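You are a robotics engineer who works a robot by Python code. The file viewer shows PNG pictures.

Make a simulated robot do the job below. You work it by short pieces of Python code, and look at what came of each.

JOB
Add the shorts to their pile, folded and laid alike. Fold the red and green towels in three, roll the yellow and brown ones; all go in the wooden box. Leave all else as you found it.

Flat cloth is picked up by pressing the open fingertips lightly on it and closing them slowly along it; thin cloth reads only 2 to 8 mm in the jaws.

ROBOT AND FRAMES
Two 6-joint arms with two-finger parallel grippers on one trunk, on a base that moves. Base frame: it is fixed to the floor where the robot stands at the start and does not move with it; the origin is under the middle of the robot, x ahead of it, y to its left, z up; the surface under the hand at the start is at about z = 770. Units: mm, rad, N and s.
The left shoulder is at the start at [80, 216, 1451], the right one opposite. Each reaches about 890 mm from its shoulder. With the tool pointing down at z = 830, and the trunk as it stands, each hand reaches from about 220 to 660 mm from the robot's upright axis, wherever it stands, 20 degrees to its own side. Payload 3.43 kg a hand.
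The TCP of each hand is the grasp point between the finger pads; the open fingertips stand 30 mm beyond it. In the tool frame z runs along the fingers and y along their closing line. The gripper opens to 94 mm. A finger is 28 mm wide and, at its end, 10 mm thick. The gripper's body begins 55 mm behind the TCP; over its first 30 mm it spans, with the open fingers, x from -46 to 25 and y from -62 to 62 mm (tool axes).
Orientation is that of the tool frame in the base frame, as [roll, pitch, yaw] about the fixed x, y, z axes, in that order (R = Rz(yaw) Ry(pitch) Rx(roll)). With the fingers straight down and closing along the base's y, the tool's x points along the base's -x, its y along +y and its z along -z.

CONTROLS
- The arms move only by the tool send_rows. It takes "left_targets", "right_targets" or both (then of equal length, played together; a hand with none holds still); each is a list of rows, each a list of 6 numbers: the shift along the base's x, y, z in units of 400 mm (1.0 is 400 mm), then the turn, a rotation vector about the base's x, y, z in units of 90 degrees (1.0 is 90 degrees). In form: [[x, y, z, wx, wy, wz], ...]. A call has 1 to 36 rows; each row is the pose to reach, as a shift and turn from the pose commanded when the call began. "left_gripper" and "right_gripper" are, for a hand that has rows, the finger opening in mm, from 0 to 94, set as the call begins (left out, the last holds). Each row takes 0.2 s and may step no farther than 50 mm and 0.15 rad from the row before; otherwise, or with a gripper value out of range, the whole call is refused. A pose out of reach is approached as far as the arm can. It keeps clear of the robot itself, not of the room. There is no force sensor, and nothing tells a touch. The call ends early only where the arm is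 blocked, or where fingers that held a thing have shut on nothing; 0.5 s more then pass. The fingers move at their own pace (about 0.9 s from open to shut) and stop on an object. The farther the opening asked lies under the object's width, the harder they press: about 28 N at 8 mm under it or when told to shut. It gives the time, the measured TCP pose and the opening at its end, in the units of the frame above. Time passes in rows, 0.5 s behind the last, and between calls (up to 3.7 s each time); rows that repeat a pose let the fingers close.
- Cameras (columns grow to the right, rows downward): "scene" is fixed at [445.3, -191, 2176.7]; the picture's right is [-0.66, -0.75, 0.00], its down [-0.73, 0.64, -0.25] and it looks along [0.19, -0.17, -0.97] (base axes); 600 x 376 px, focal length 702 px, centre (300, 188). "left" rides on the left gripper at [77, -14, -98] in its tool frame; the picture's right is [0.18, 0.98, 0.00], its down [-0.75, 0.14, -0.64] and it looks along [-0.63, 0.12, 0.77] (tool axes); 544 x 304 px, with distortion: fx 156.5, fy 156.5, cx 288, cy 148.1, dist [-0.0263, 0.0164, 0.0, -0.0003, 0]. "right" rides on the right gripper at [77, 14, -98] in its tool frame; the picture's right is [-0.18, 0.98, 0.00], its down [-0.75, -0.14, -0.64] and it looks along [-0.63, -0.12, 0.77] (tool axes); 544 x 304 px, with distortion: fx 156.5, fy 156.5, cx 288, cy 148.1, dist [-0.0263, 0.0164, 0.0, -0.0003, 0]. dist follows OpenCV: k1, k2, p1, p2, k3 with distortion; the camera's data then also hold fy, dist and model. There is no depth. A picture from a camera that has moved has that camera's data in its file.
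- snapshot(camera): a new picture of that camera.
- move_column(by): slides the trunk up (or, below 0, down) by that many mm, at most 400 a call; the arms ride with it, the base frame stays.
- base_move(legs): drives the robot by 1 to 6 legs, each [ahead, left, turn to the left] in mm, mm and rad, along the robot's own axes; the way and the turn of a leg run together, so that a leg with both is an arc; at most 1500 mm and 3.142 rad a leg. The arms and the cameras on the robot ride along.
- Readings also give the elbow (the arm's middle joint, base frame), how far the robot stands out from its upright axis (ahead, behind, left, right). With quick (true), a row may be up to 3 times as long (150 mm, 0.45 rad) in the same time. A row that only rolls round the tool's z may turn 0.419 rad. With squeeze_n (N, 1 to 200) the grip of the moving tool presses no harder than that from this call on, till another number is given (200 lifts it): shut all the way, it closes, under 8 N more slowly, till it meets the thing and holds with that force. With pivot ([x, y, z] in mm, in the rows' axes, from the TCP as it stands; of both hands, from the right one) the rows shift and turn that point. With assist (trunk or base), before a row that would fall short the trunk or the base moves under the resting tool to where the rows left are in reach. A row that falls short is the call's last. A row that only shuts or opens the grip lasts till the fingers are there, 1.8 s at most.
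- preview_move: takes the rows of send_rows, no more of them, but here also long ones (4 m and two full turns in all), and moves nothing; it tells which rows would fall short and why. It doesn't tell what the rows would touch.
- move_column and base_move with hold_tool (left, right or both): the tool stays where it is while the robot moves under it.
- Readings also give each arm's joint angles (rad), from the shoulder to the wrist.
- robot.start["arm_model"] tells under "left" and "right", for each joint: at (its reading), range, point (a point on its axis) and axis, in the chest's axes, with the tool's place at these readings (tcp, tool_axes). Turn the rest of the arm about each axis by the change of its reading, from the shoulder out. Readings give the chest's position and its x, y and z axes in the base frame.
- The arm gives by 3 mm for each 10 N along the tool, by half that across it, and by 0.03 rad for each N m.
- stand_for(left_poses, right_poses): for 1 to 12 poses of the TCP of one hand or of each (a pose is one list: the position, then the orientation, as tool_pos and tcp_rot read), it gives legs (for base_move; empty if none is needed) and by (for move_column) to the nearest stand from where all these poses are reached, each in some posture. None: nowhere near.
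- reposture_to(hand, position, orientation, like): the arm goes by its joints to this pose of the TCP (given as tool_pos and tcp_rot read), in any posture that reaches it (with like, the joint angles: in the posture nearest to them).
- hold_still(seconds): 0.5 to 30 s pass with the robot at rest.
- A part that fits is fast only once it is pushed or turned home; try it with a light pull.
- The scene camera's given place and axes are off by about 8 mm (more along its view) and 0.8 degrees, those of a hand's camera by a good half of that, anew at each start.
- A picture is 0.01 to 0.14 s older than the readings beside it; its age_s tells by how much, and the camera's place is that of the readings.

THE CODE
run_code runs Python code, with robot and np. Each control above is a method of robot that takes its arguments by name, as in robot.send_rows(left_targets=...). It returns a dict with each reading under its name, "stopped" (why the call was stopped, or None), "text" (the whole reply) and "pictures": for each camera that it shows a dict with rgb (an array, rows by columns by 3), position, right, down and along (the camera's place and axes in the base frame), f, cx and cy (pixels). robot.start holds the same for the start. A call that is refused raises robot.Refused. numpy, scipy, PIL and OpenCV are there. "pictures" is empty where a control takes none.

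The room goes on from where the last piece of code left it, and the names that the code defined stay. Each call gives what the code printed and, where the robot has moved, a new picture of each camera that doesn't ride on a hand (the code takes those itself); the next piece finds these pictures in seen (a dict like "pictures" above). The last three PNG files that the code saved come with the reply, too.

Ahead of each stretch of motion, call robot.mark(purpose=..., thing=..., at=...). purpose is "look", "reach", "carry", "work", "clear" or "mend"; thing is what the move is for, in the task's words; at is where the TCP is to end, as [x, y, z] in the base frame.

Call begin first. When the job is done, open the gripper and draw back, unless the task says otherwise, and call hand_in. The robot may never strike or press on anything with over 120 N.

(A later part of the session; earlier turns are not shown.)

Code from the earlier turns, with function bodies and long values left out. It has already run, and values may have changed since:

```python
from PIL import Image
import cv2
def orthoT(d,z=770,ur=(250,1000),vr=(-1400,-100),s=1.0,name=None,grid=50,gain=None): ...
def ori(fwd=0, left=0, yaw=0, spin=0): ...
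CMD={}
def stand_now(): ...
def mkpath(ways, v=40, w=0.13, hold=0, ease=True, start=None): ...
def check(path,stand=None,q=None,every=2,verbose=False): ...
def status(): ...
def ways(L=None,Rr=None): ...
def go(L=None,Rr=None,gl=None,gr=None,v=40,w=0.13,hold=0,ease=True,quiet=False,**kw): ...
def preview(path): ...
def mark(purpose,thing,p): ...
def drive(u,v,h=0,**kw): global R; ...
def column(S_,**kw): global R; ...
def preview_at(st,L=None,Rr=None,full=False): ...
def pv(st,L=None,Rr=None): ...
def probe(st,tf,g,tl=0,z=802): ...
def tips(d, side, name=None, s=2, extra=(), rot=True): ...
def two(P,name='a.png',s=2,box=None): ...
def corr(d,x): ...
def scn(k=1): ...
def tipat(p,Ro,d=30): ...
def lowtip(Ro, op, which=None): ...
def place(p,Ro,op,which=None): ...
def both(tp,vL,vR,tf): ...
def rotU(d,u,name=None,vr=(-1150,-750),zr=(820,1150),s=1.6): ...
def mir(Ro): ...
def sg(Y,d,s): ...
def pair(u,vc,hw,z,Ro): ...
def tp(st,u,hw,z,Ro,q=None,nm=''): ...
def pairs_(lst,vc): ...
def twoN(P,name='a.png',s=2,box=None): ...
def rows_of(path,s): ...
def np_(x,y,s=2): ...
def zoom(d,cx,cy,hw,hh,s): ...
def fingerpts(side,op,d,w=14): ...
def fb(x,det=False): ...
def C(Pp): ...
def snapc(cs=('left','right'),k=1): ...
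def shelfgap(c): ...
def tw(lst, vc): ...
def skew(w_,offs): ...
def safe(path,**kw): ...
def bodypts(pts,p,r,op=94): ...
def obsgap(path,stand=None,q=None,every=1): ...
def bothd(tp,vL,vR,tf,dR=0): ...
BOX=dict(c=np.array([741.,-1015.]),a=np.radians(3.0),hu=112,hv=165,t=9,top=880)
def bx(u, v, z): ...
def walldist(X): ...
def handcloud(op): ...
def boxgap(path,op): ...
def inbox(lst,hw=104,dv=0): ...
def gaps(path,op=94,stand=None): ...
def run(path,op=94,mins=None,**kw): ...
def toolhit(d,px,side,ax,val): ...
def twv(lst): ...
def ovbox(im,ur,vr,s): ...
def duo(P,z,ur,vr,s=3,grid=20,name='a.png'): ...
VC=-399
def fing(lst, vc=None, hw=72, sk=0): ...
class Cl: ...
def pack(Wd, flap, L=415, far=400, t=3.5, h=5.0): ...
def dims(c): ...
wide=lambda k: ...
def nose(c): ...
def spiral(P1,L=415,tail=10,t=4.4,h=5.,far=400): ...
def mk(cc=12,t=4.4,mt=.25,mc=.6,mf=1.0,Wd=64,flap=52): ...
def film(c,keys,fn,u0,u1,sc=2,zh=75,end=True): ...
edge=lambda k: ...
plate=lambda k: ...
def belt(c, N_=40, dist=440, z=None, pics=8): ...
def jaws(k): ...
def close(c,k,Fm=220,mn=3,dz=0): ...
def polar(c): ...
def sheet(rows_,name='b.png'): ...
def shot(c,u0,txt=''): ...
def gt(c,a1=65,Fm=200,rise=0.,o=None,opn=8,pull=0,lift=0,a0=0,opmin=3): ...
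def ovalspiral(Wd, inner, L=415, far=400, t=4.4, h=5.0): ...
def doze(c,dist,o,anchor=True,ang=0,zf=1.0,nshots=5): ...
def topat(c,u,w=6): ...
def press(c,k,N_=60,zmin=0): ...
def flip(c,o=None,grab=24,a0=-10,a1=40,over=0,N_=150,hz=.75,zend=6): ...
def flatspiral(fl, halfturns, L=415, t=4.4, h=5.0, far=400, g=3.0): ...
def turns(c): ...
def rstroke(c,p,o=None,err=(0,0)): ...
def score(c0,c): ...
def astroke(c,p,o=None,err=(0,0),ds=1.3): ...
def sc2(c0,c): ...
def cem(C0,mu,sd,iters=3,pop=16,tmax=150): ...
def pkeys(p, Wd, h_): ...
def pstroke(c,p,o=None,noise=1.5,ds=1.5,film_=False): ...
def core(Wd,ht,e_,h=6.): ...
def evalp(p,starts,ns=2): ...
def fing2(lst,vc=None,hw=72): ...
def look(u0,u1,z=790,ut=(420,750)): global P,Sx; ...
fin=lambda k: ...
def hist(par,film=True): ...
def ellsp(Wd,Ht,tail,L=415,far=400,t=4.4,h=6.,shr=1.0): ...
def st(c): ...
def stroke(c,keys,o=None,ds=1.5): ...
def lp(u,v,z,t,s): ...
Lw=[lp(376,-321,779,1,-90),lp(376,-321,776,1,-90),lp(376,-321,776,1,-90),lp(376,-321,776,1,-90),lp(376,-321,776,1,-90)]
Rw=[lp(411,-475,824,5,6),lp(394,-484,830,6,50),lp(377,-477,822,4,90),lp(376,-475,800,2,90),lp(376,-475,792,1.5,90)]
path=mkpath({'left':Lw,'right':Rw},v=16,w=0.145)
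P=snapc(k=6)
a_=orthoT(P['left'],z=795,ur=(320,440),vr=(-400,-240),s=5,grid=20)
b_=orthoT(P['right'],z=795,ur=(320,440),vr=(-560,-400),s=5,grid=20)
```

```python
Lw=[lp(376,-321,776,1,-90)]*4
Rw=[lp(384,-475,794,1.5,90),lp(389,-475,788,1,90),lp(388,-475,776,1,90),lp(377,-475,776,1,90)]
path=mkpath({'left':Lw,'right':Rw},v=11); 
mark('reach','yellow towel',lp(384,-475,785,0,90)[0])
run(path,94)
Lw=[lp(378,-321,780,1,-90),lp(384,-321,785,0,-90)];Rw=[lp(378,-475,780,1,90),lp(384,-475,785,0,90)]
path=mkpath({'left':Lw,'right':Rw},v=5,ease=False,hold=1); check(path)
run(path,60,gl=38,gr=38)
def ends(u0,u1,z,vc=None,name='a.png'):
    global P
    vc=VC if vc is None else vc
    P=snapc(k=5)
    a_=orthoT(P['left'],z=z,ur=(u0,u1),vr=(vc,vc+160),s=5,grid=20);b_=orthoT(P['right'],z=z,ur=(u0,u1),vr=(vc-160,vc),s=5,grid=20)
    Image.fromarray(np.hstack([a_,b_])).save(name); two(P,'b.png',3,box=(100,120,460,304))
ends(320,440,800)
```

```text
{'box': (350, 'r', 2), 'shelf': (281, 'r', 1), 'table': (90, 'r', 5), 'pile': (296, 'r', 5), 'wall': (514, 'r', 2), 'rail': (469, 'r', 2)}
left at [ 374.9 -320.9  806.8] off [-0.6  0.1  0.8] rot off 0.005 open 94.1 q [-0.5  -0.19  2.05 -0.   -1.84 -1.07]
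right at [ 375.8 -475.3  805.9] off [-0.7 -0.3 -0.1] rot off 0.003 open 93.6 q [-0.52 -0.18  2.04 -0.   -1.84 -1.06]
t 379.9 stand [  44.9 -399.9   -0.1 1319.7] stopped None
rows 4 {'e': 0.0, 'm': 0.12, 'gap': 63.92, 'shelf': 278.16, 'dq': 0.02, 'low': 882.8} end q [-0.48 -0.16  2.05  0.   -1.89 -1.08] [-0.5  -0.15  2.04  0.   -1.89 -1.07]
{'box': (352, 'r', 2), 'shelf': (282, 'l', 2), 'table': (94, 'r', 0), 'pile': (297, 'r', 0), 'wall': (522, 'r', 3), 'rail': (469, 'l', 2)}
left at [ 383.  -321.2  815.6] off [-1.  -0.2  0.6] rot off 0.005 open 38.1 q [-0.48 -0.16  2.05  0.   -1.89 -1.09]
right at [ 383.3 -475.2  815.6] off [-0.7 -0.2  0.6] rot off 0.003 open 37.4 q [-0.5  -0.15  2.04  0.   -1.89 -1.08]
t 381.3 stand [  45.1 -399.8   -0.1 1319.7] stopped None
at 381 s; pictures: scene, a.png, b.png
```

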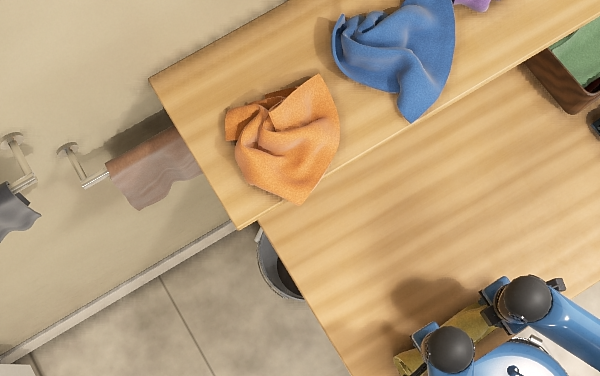

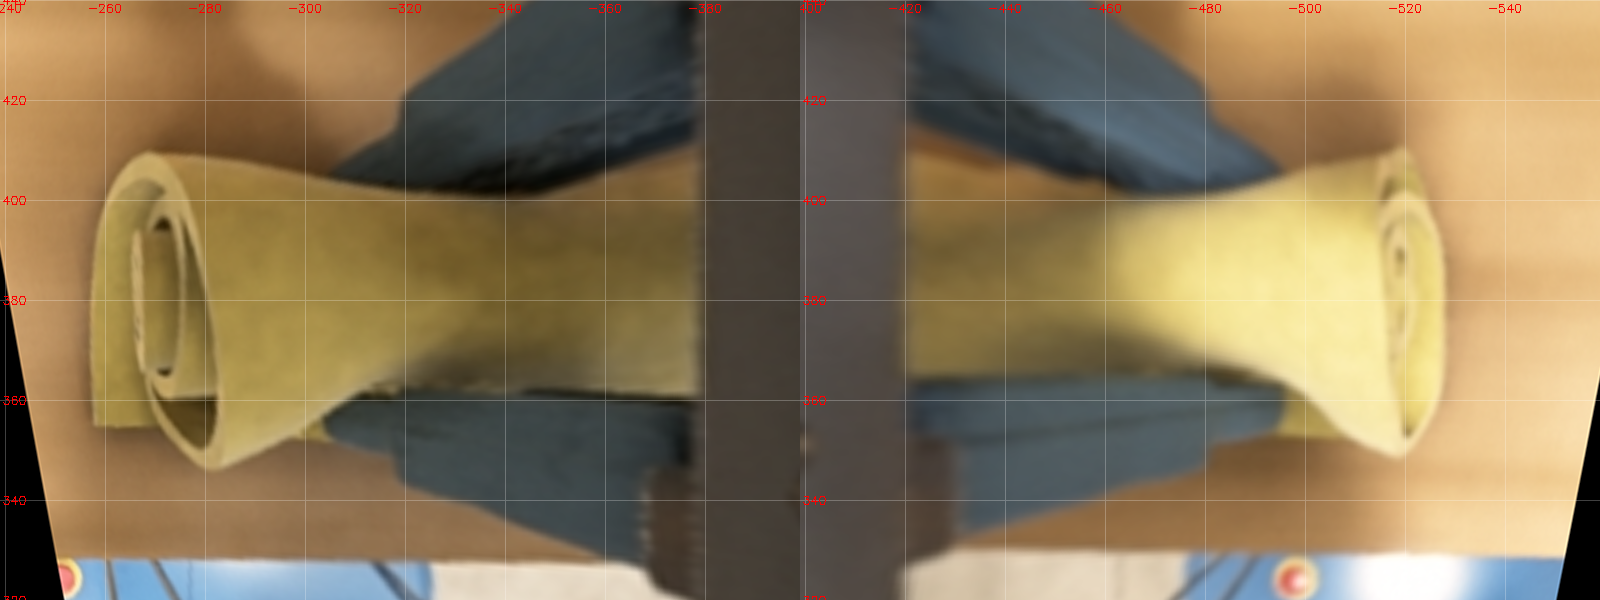

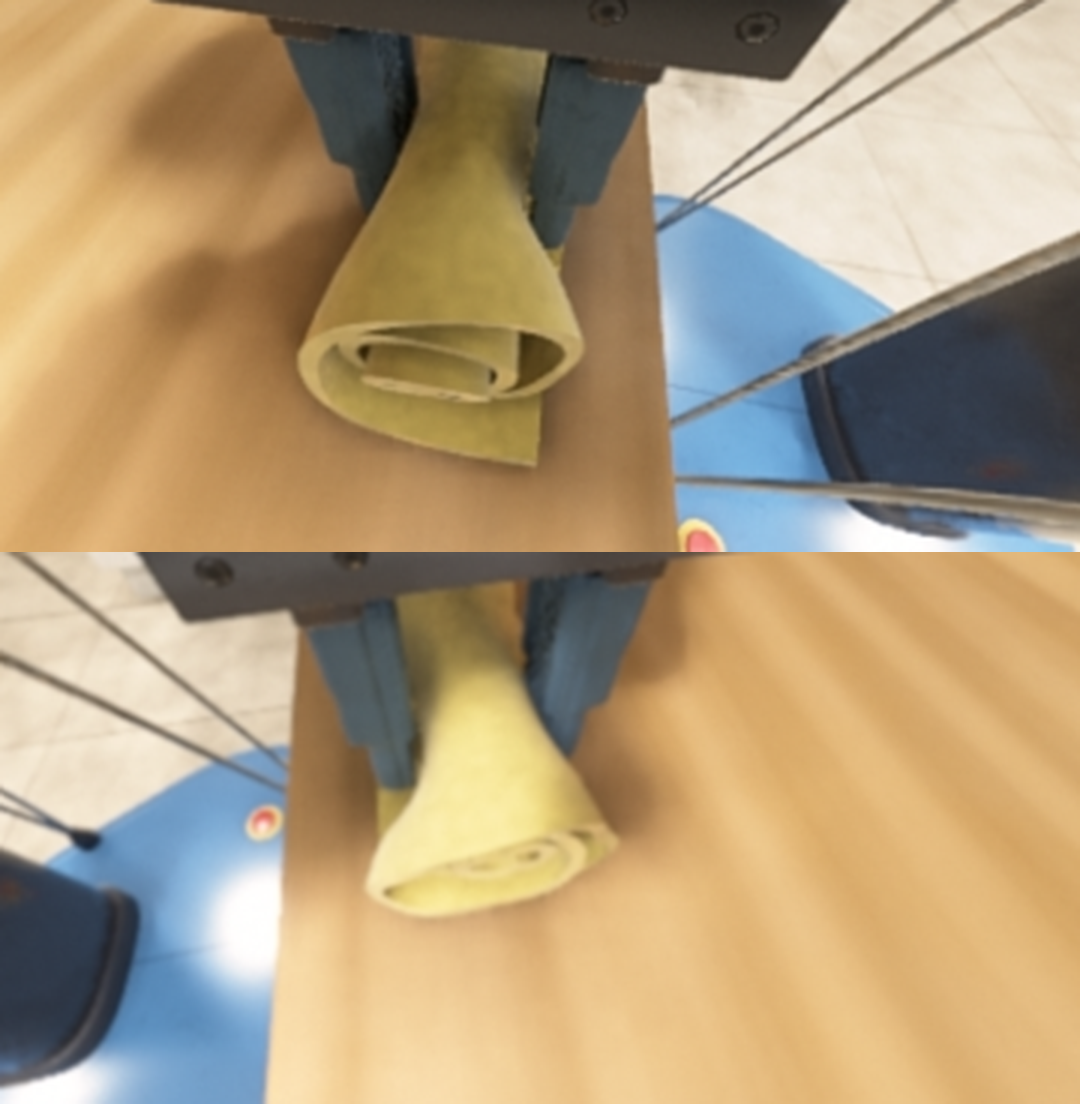

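```python
def cross(lst,vc,hw=77):
    return ways([lp(u,vc+hw,z,t,-90) for u,z,t in lst],[lp(u,vc-hw,z,t,90) for u,z,t in lst])
w_=cross([(398,812,6),(440,880,16),(520,955,28)],-398)
path=mkpath(w_,v=26); check(path)
mark('carry','yellow towel',w_['left'][-1][0])
run(path,38)
P=snapc(k=4); two(P,'b.png',2)
# the way into the box, checked beforehand
stand=(100,-1018,0,stand_now()[3])
for ub,tl in [(45,15),(55,17),(60,18),(60,20),(65,20)]:
    w2=inbox([(ub,812,tl)],77,-3); print(ub,tl,gaps(w2,56)); check(w2,stand=stand)
```

```text
rows 10 {'e': 0.0, 'm': 0.07, 'gap': 63.92, 'shelf': 159.68, 'dq': 0.06, 'low': 900.35} end q [-0.45  0.08  2.28 -0.22 -1.91 -1.24] [-0.46  0.09  2.28 -0.22 -1.91 -1.24]
{'box': (354, 'r', 0), 'shelf': (175, 'l', 9), 'table': (109, 'l', 0), 'pile': (302, 'r', 0), 'wall': (422, 'l', 9), 'rail': (360, 'l', 9)}
left at [ 505.5 -321.2  982.4] off [-0.4 -0.2  0.9] rot off 0.005 open 38.1 q [-0.45  0.09  2.29 -0.22 -1.92 -1.25]
right at [ 505.5 -474.8  982.1] off [-0.4  0.2  0.6] rot off 0.005 open 37.1 q [-0.46  0.09  2.28 -0.22 -1.92 -1.23]
t 383.7 stand [  45.4 -399.9   -0.1 1319.7] stopped None
45 15 {'box': (21, 'l', 0), 'shelf': (63, 'l', 0), 'table': (108, 'l', 0), 'pile': (99, 'l', 0), 'wall': (139, 'r', 0), 'rail': (128, 'r', 0)}
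rows 1 {'e': 0.0, 'm': 0.59, 'gap': 63.93, 'shelf': 59.09, 'dq': 0.64, 'low': 910.64} end q [-0.25  0.62  1.05 -0.08 -1.42 -1.26] [-0.25  0.64  1.   -0.05 -1.39 -1.37]
55 17 {'box': (12, 'r', 0), 'shelf': (65, 'l', 0), 'table': (105, 'l', 0), 'pile': (105, 'l', 0), 'wall': (131, 'r', 0), 'rail': (127, 'r', 0)}
rows 1 {'e': 0.0, 'm': 0.64, 'gap': 63.93, 'shelf': 60.73, 'dq': 0.65, 'low': 909.41} end q [-0.25  0.62  1.03 -0.09 -1.37 -1.26] [-0.24  0.65  0.98 -0.06 -1.34 -1.37]
60 18 {'box': (7, 'r', 0), 'shelf': (67, 'r', 0), 'table': (104, 'r', 0), 'pile': (108, 'l', 0), 'wall': (126, 'r', 0), 'rail': (126, 'r', 0)}
rows 1 {'e': 0.0, 'm': 0.66, 'gap': 63.93, 'shelf': 61.35, 'dq': 0.66, 'low': 908.74} end q [-0.25  0.63  1.02 -0.09 -1.35 -1.26] [-0.24  0.66  0.97 -0.06 -1.32 -1.37]
60 20 {'box': (7, 'l', 0), 'shelf': (69, 'l', 0), 'table': (101, 'r', 0), 'pile': (105, 'l', 0), 'wall': (127, 'r', 0), 'rail': (134, 'r', 0)}
rows 1 {'e': 0.0, 'm': 0.68, 'gap': 63.93, 'shelf': 64.95, 'dq': 0.63, 'low': 907.28} end q [-0.25  0.6   1.06 -0.11 -1.33 -1.26] [-0.25  0.63  1.01 -0.07 -1.3  -1.37]
65 20 {'box': (2, 'l', 0), 'shelf': (69, 'l', 0), 'table': (101, 'r', 0), 'pile': (109, 'l', 0), 'wall': (122, 'r', 0), 'rail': (130, 'r', 0)}
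rows 1 {'e': 0.0, 'm': 0.69, 'gap': 63.93, 'shelf': 64.27, 'dq': 0.65, 'low': 907.28} end q [-0.25  0.62  1.03 -0.11 -1.31 -1.26] [-0.25  0.65  0.98 -0.07 -1.28 -1.37]
at 385 s; pictures: scene, b.png
```

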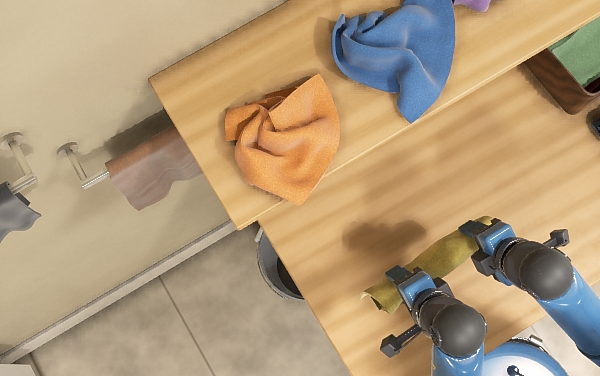

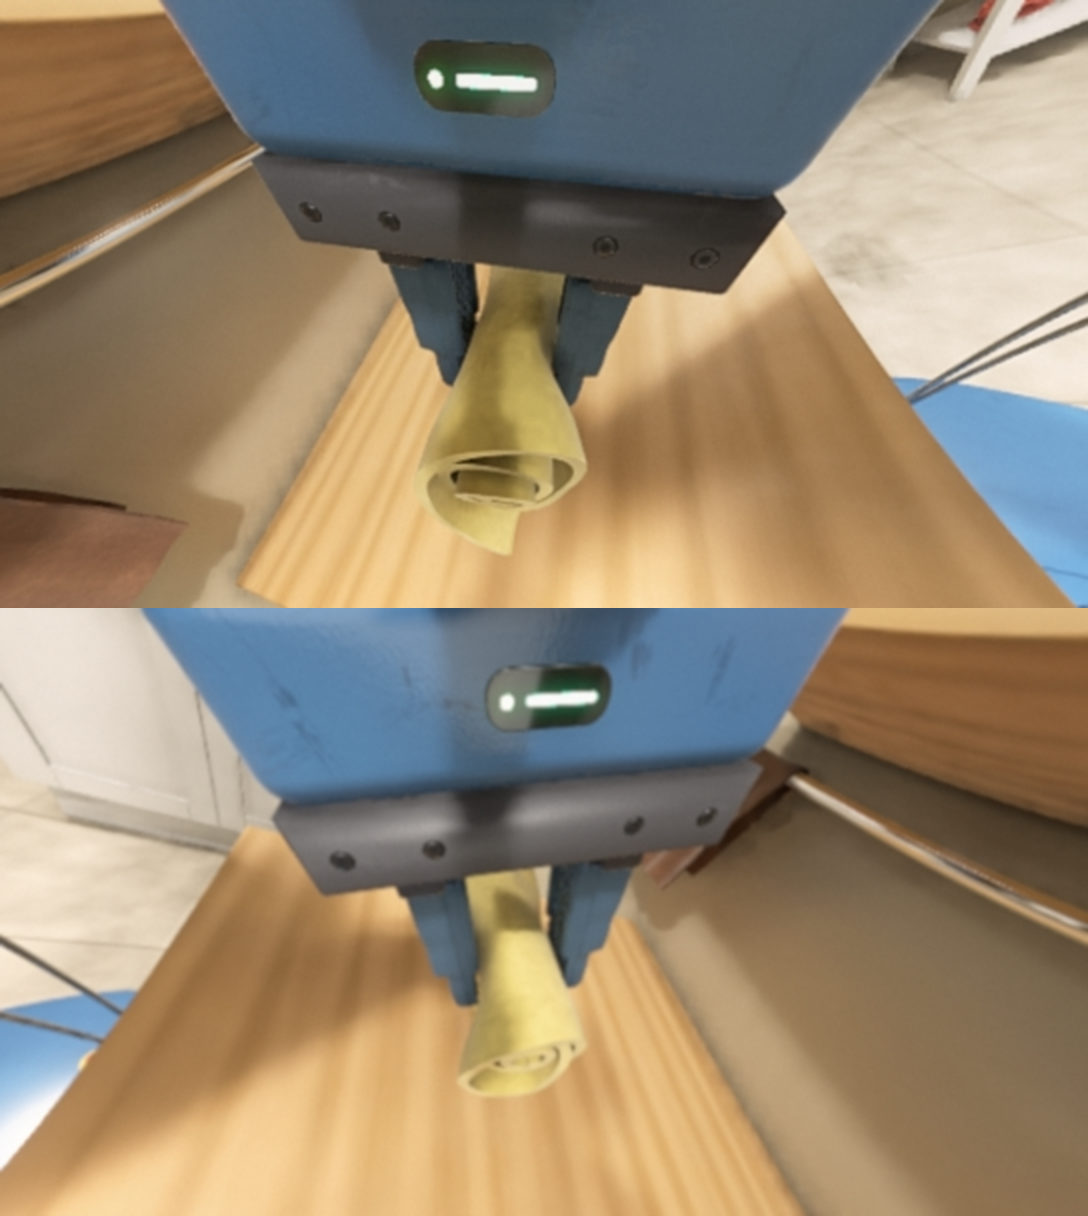

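```python
mark('carry','yellow towel',lp(575,-941,955,28,-90)[0])
drive(100,-1018,0)
P=snapc(k=4); two(P,'b.png',2)
Sx=scn(5); orthoT(Sx,z=800,ur=(560,900),vr=(-1220,-820),s=3,grid=20,name='a.png');
for ub,tl in [(55,22),(55,26),(55,30)]:
    w2=inbox([(ub,815,tl)],77,-3); print(ub,tl,gaps(w2,56))
print(BOX)
```

```text
left at [ 559.7 -957.9  982. ] off [0. 0. 0.] rot off 0.000 open 38.1 q [-0.45  0.08  2.29 -0.22 -1.92 -1.25]
right at [  558.9 -1111.5   981.8] off [0. 0. 0.] rot off 0.000 open 37.1 q [-0.46  0.09  2.28 -0.22 -1.92 -1.23]
t 406.8 stand [   99.4 -1035.     -0.3  1319.7] stopped None
55 22 {'box': (13, 'r', 0), 'shelf': (69, 'l', 0), 'table': (101, 'r', 0), 'pile': (98, 'l', 0), 'wall': (132, 'r', 0), 'rail': (146, 'r', 0)}
55 26 {'box': (14, 'r', 0), 'shelf': (76, 'r', 0), 'table': (94, 'l', 0), 'pile': (92, 'l', 0), 'wall': (133, 'r', 0), 'rail': (161, 'r', 0)}
55 30 {'box': (15, 'l', 0), 'shelf': (84, 'r', 0), 'table': (88, 'r', 0), 'pile': (85, 'l', 0), 'wall': (134, 'r', 0), 'rail': (173, 'r', 0)}
{'c': array([  741., -1015.]), 'a': np.float64(0.05235987755982989), 'hu': 112, 'hv': 165, 't': 9, 'top': 880}
at 407 s; pictures: scene, b.png, a.png
```

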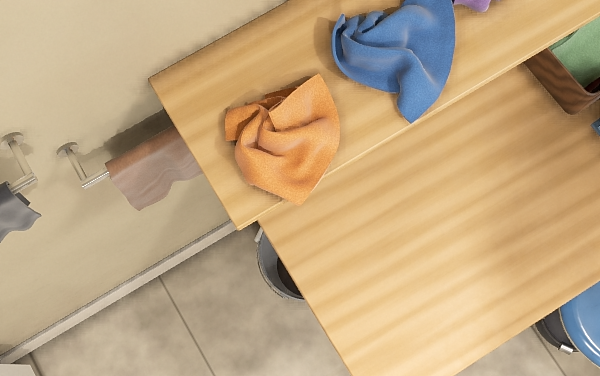

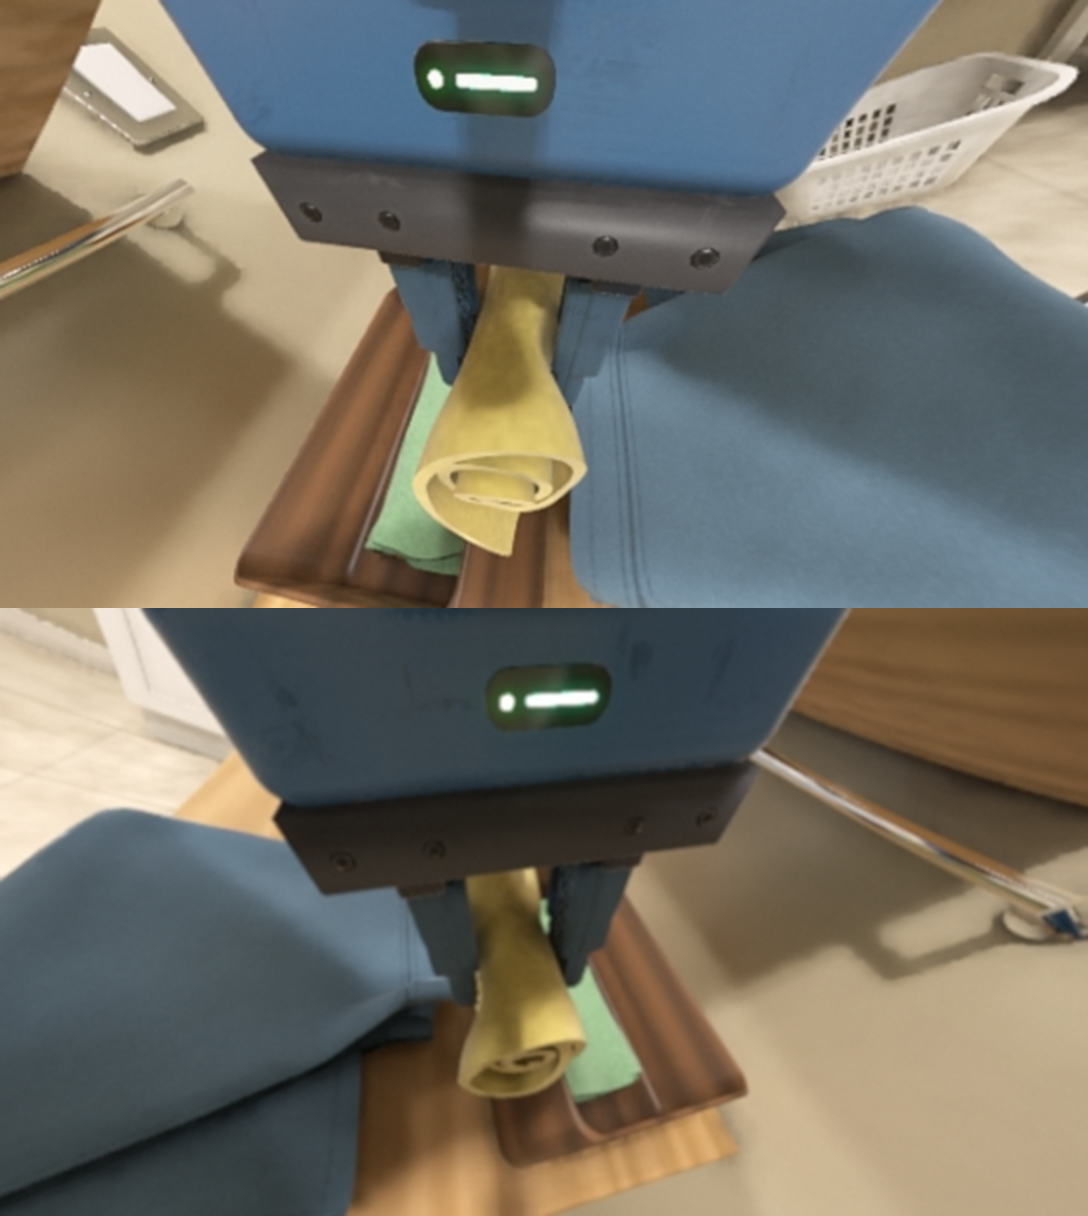

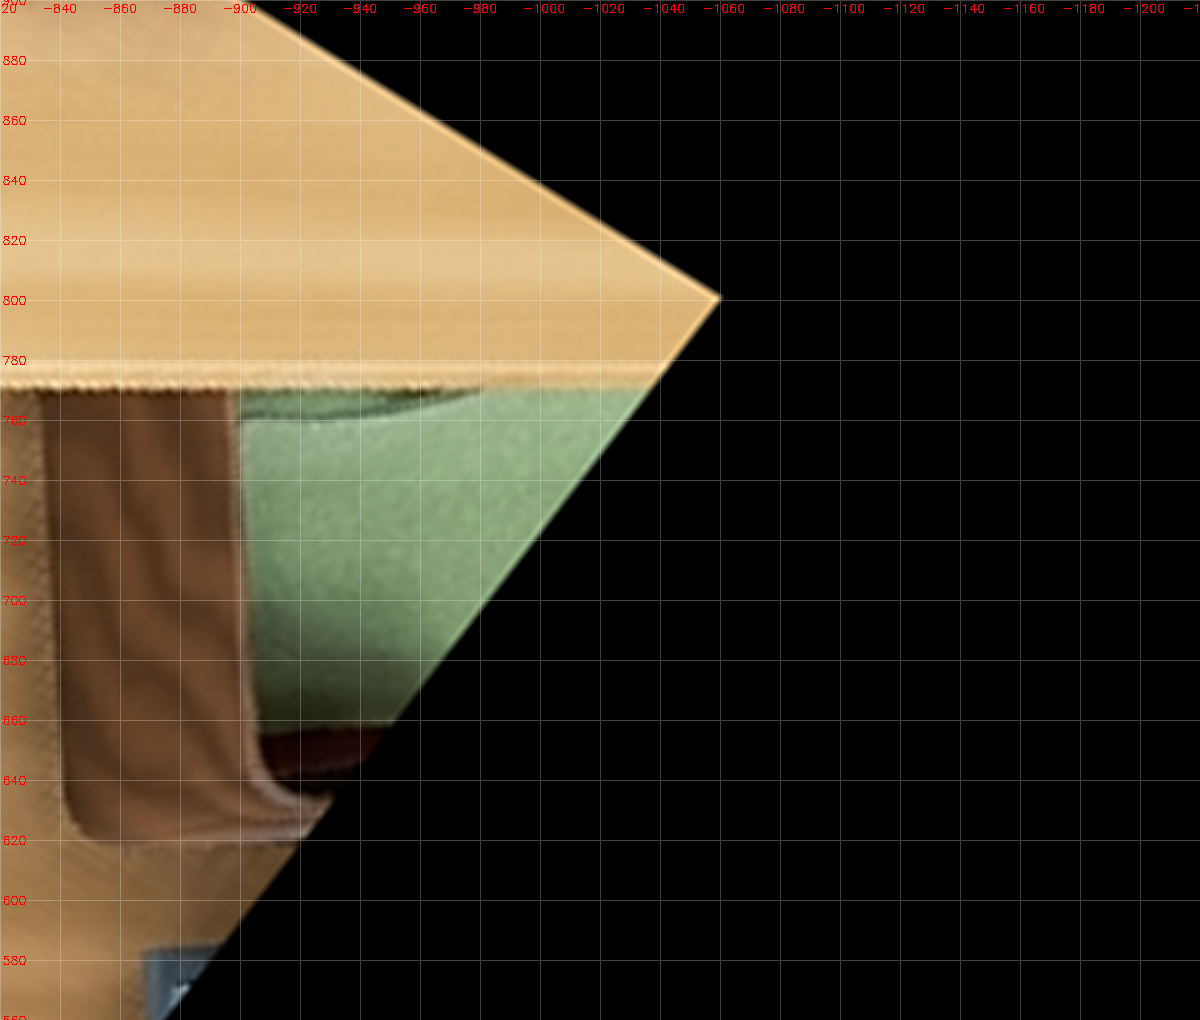

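```python
w_=inbox([(-105,955,30),(-42,922,30),(8,868,28)],77,-5)
path=mkpath(w_,v=26); check(path)
mark('carry','yellow towel',w_['left'][-1][0])
run(path,38)
P=snapc(k=5); two(P,'b.png',2)
a_=orthoT(P['left'],z=800,ur=(620,880),vr=(-1000,-820),s=4,grid=20);b_=orthoT(P['right'],z=800,ur=(620,880),vr=(-1210,-1030),s=4,grid=20)
Image.fromarray(np.hstack([a_,b_])).save('a.png')
```

```text
rows 10 {'e': 0.0, 'm': 0.11, 'gap': 63.92, 'shelf': 32.01, 'dq': 0.1, 'low': 908.2} end q [-0.27  0.36  1.58 -0.15 -1.48 -1.26] [-0.32  0.41  1.51 -0.12 -1.45 -1.33]
{'box': (38, 'r', 9), 'shelf': (35, 'r', 7), 'table': (144, 'r', 9), 'pile': (88, 'l', 9), 'wall': (188, 'r', 9), 'rail': (169, 'r', 9)}
left at [ 730.7 -942.6  893.9] off [-0.5  0.8 -0.6] rot off 0.005 open 38.1 q [-0.27  0.36  1.58 -0.15 -1.48 -1.27]
right at [  739.2 -1097.2   894.4] off [ 0.  -0.  -0.1] rot off 0.006 open 37.1 q [-0.31  0.4   1.52 -0.12 -1.44 -1.32]
t 409.3 stand [   99.6 -1034.1    -0.3  1319.7] stopped None
at 409 s; pictures: scene, b.png, a.png
```

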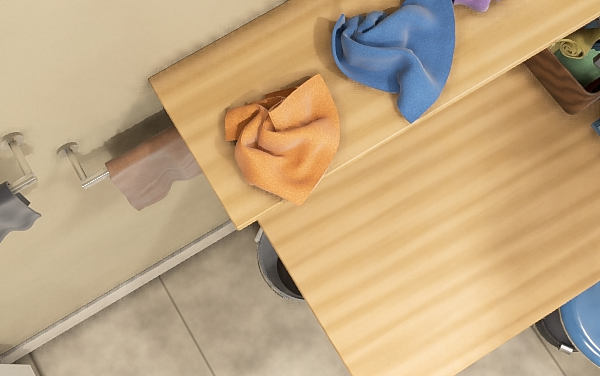

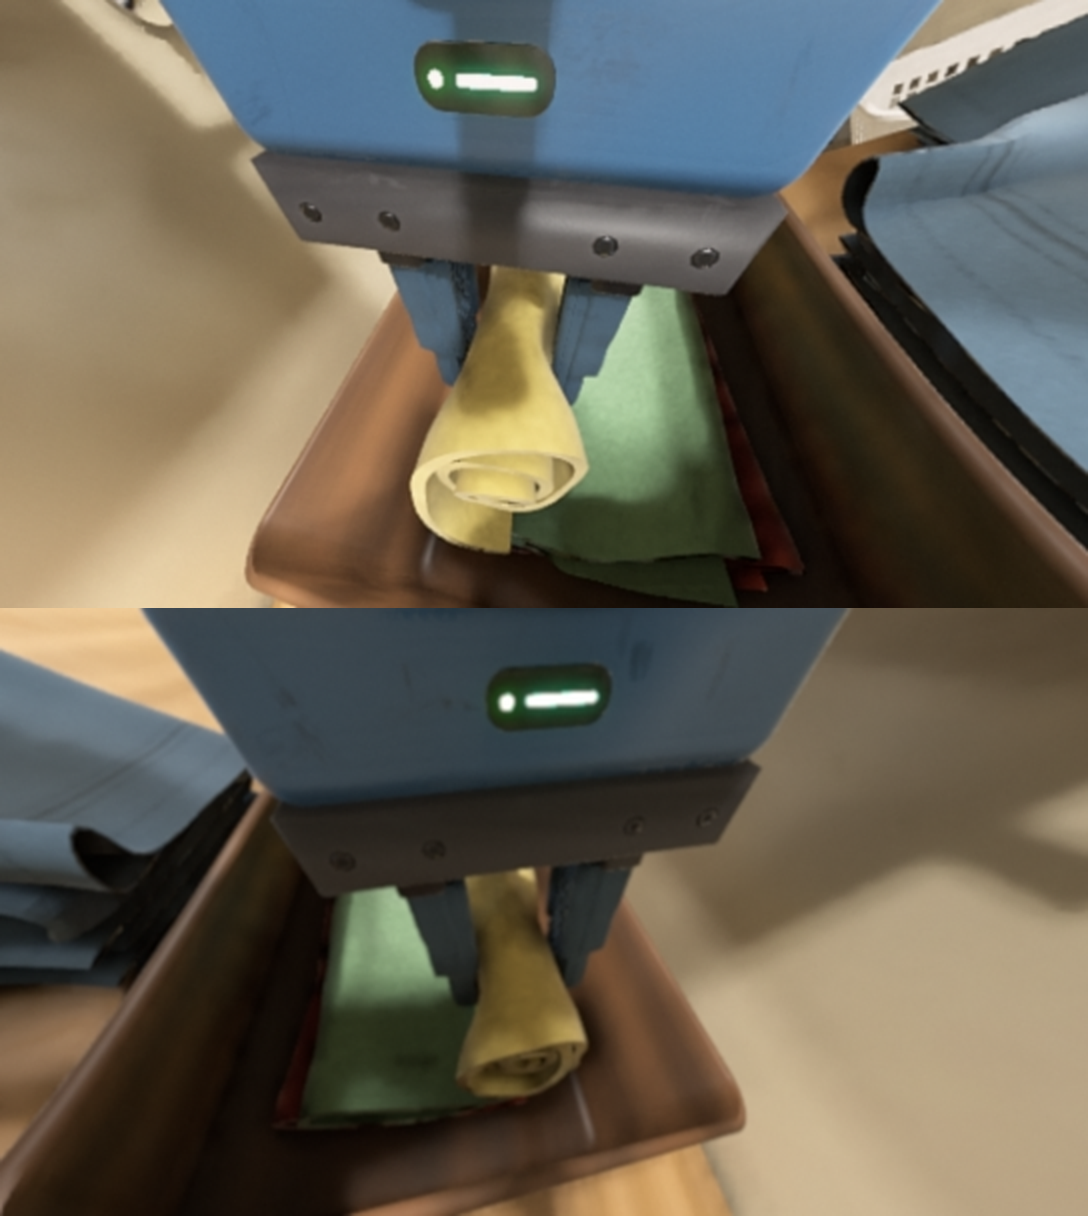

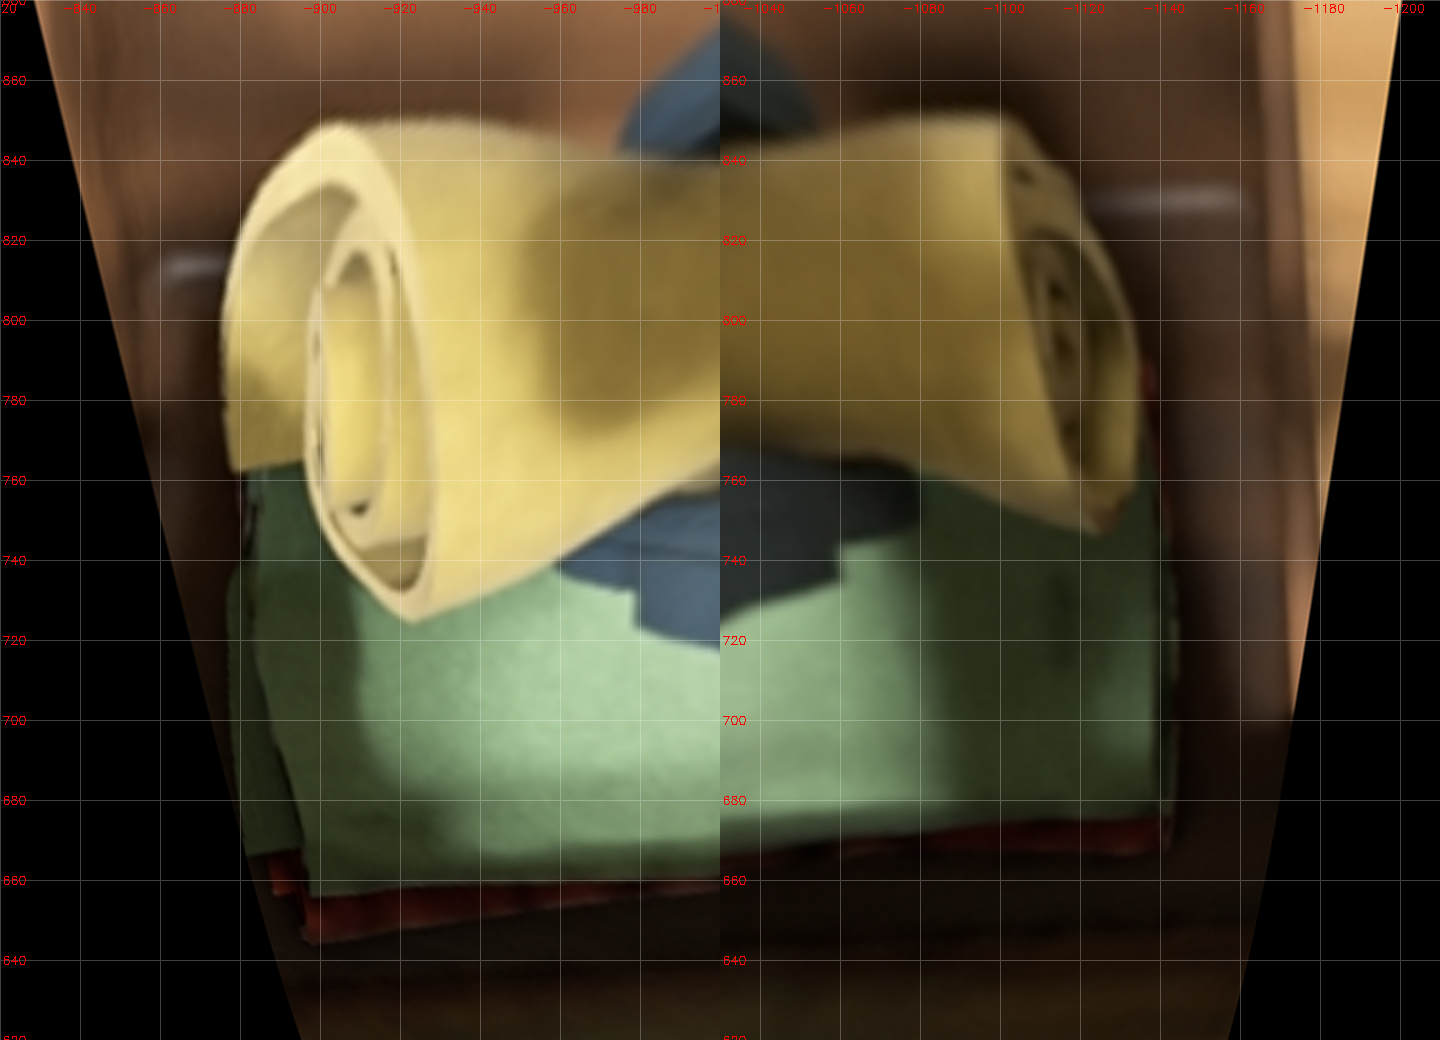

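```python
w_=inbox([(32,838,27),(50,820,26),(58,815,26)],77,-5)
path=mkpath(w_,v=14); check(path)
mark('carry','yellow towel',w_['left'][-1][0])
run(path,38)
def boxlook(z=815):
    global P
    P=snapc(k=5); two(P,'b.png',3,box=(100,120,460,304))
    a_=orthoT(P['left'],z=z,ur=(640,880),vr=(-1000,-820),s=4,grid=20);b_=orthoT(P['right'],z=z,ur=(640,880),vr=(-1210,-1030),s=4,grid=20)
    Image.fromarray(np.hstack([a_,b_])).save('a.png')
boxlook()
```

```text
rows 7 {'e': 0.0, 'm': 0.55, 'gap': 63.92, 'shelf': 37.37, 'dq': 0.08, 'low': 905.05} end q [-0.24  0.5   1.2  -0.13 -1.27 -1.26] [-0.29  0.56  1.11 -0.11 -1.23 -1.33]
{'box': (19, 'r', 6), 'shelf': (41, 'r', 0), 'table': (94, 'l', 6), 'pile': (81, 'l', 2), 'wall': (138, 'r', 6), 'rail': (158, 'r', 6)}
left at [ 781.3 -940.7  844.2] off [-0.8  0.1  2.2] rot off 0.005 open 38.1 q [-0.23  0.51  1.2  -0.13 -1.28 -1.27]
right at [  788.8 -1093.8   844.8] off [-1.2  0.7  2.8] rot off 0.007 open 37.3 q [-0.29  0.56  1.12 -0.11 -1.23 -1.32]
t 411.3 stand [   97.9 -1034.1    -0.3  1319.7] stopped None
at 411 s; pictures: scene, b.png, a.png
```

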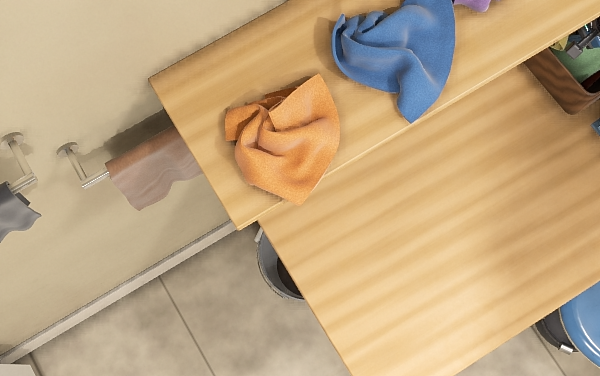

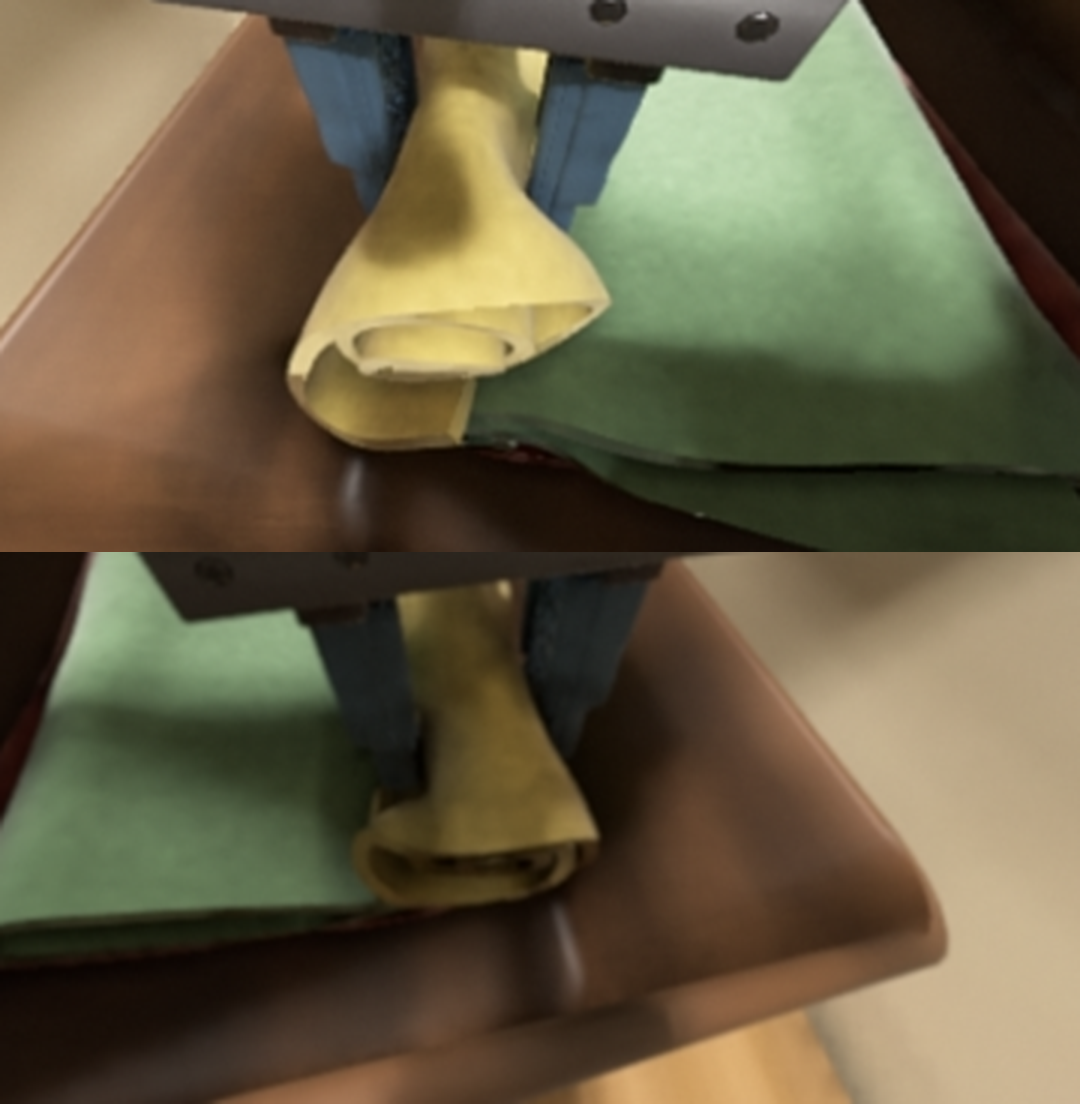

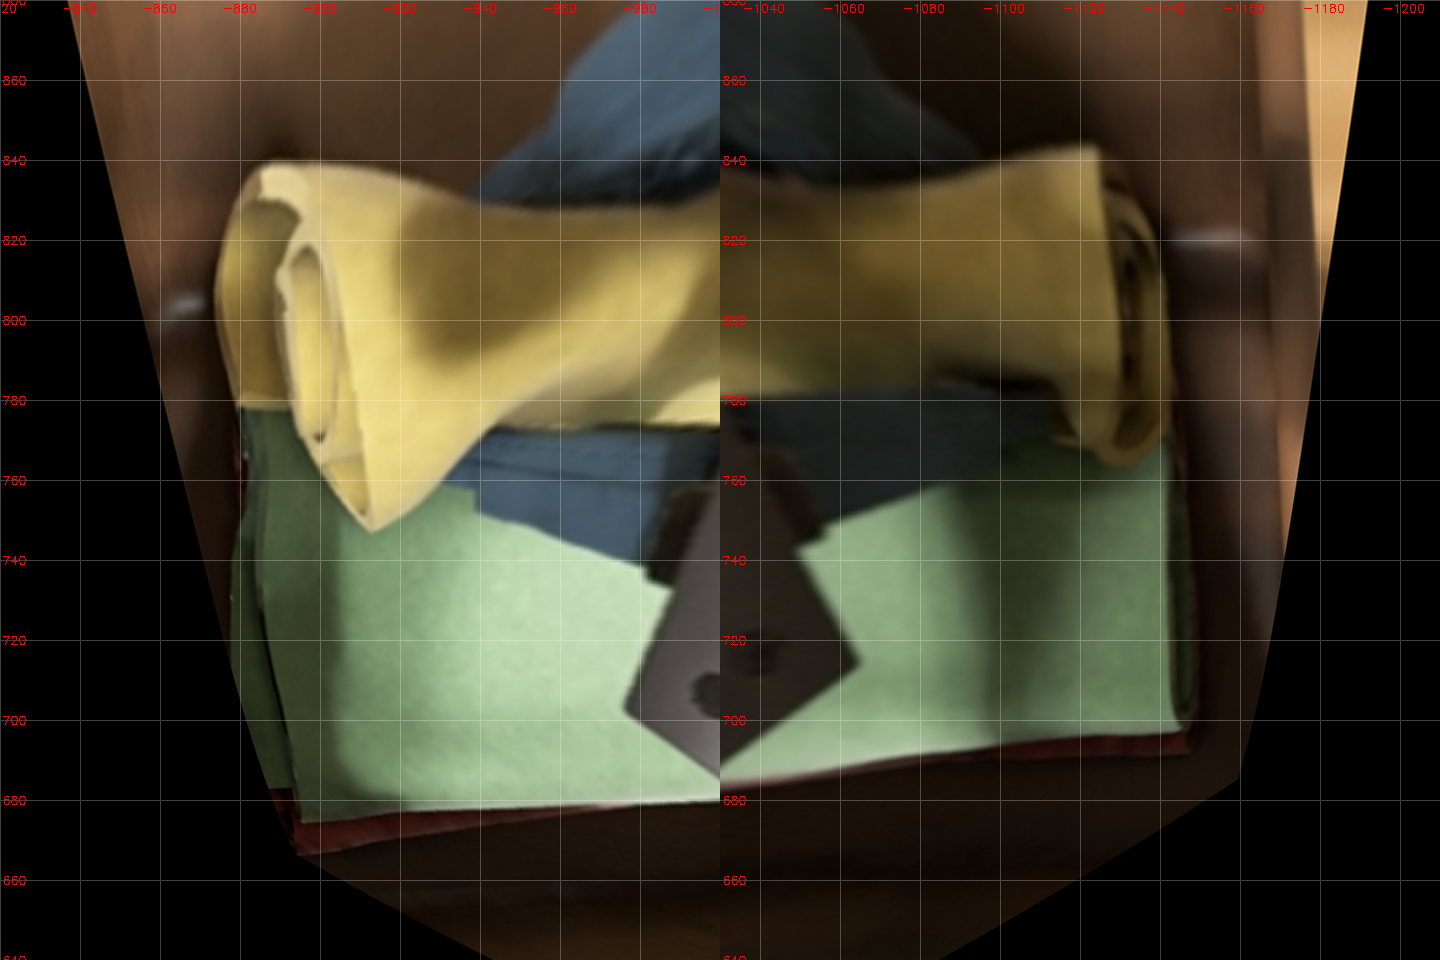

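```python
w_=inbox([(56,822,25),(55,825,24)],77,-5)
path=mkpath(w_,v=4,ease=False)
w2=inbox([(40,858,24),(22,880,26)],77,-5)
p2=mkpath(w2,v=14,start={s:path[s][-1] for s in path})
path={s:path[s]+p2[s] for s in path}; check(path)
mark('clear','yellow towel',w2['left'][-1][0])
run(path,62,mins=dict(box=6),gl=62,gr=62)
boxlook(825)
```

```text
rows 10 {'e': 0.0, 'm': 0.49, 'gap': 63.93, 'shelf': 11.59, 'dq': 0.06, 'low': 908.86} end q [-0.26  0.43  1.52 -0.14 -1.52 -1.28] [-0.3   0.48  1.45 -0.11 -1.49 -1.34]
{'box': (9, 'l', 0), 'shelf': (15, 'r', 9), 'table': (98, 'l', 0), 'pile': (96, 'l', 0), 'wall': (128, 'r', 0), 'rail': (143, 'r', 6)}
left at [ 745.9 -942.1  907.1] off [-0.1  0.5  0.1] rot off 0.005 open 62.1 q [-0.26  0.43  1.53 -0.13 -1.53 -1.28]
right at [  754.2 -1095.7   906.6] off [ 0.1  0.7 -0.4] rot off 0.005 open 62.2 q [-0.3   0.48  1.45 -0.11 -1.49 -1.34]
t 413.8 stand [   99.6 -1034.1    -0.3  1319.7] stopped None
at 414 s; pictures: scene, b.png, a.png
```

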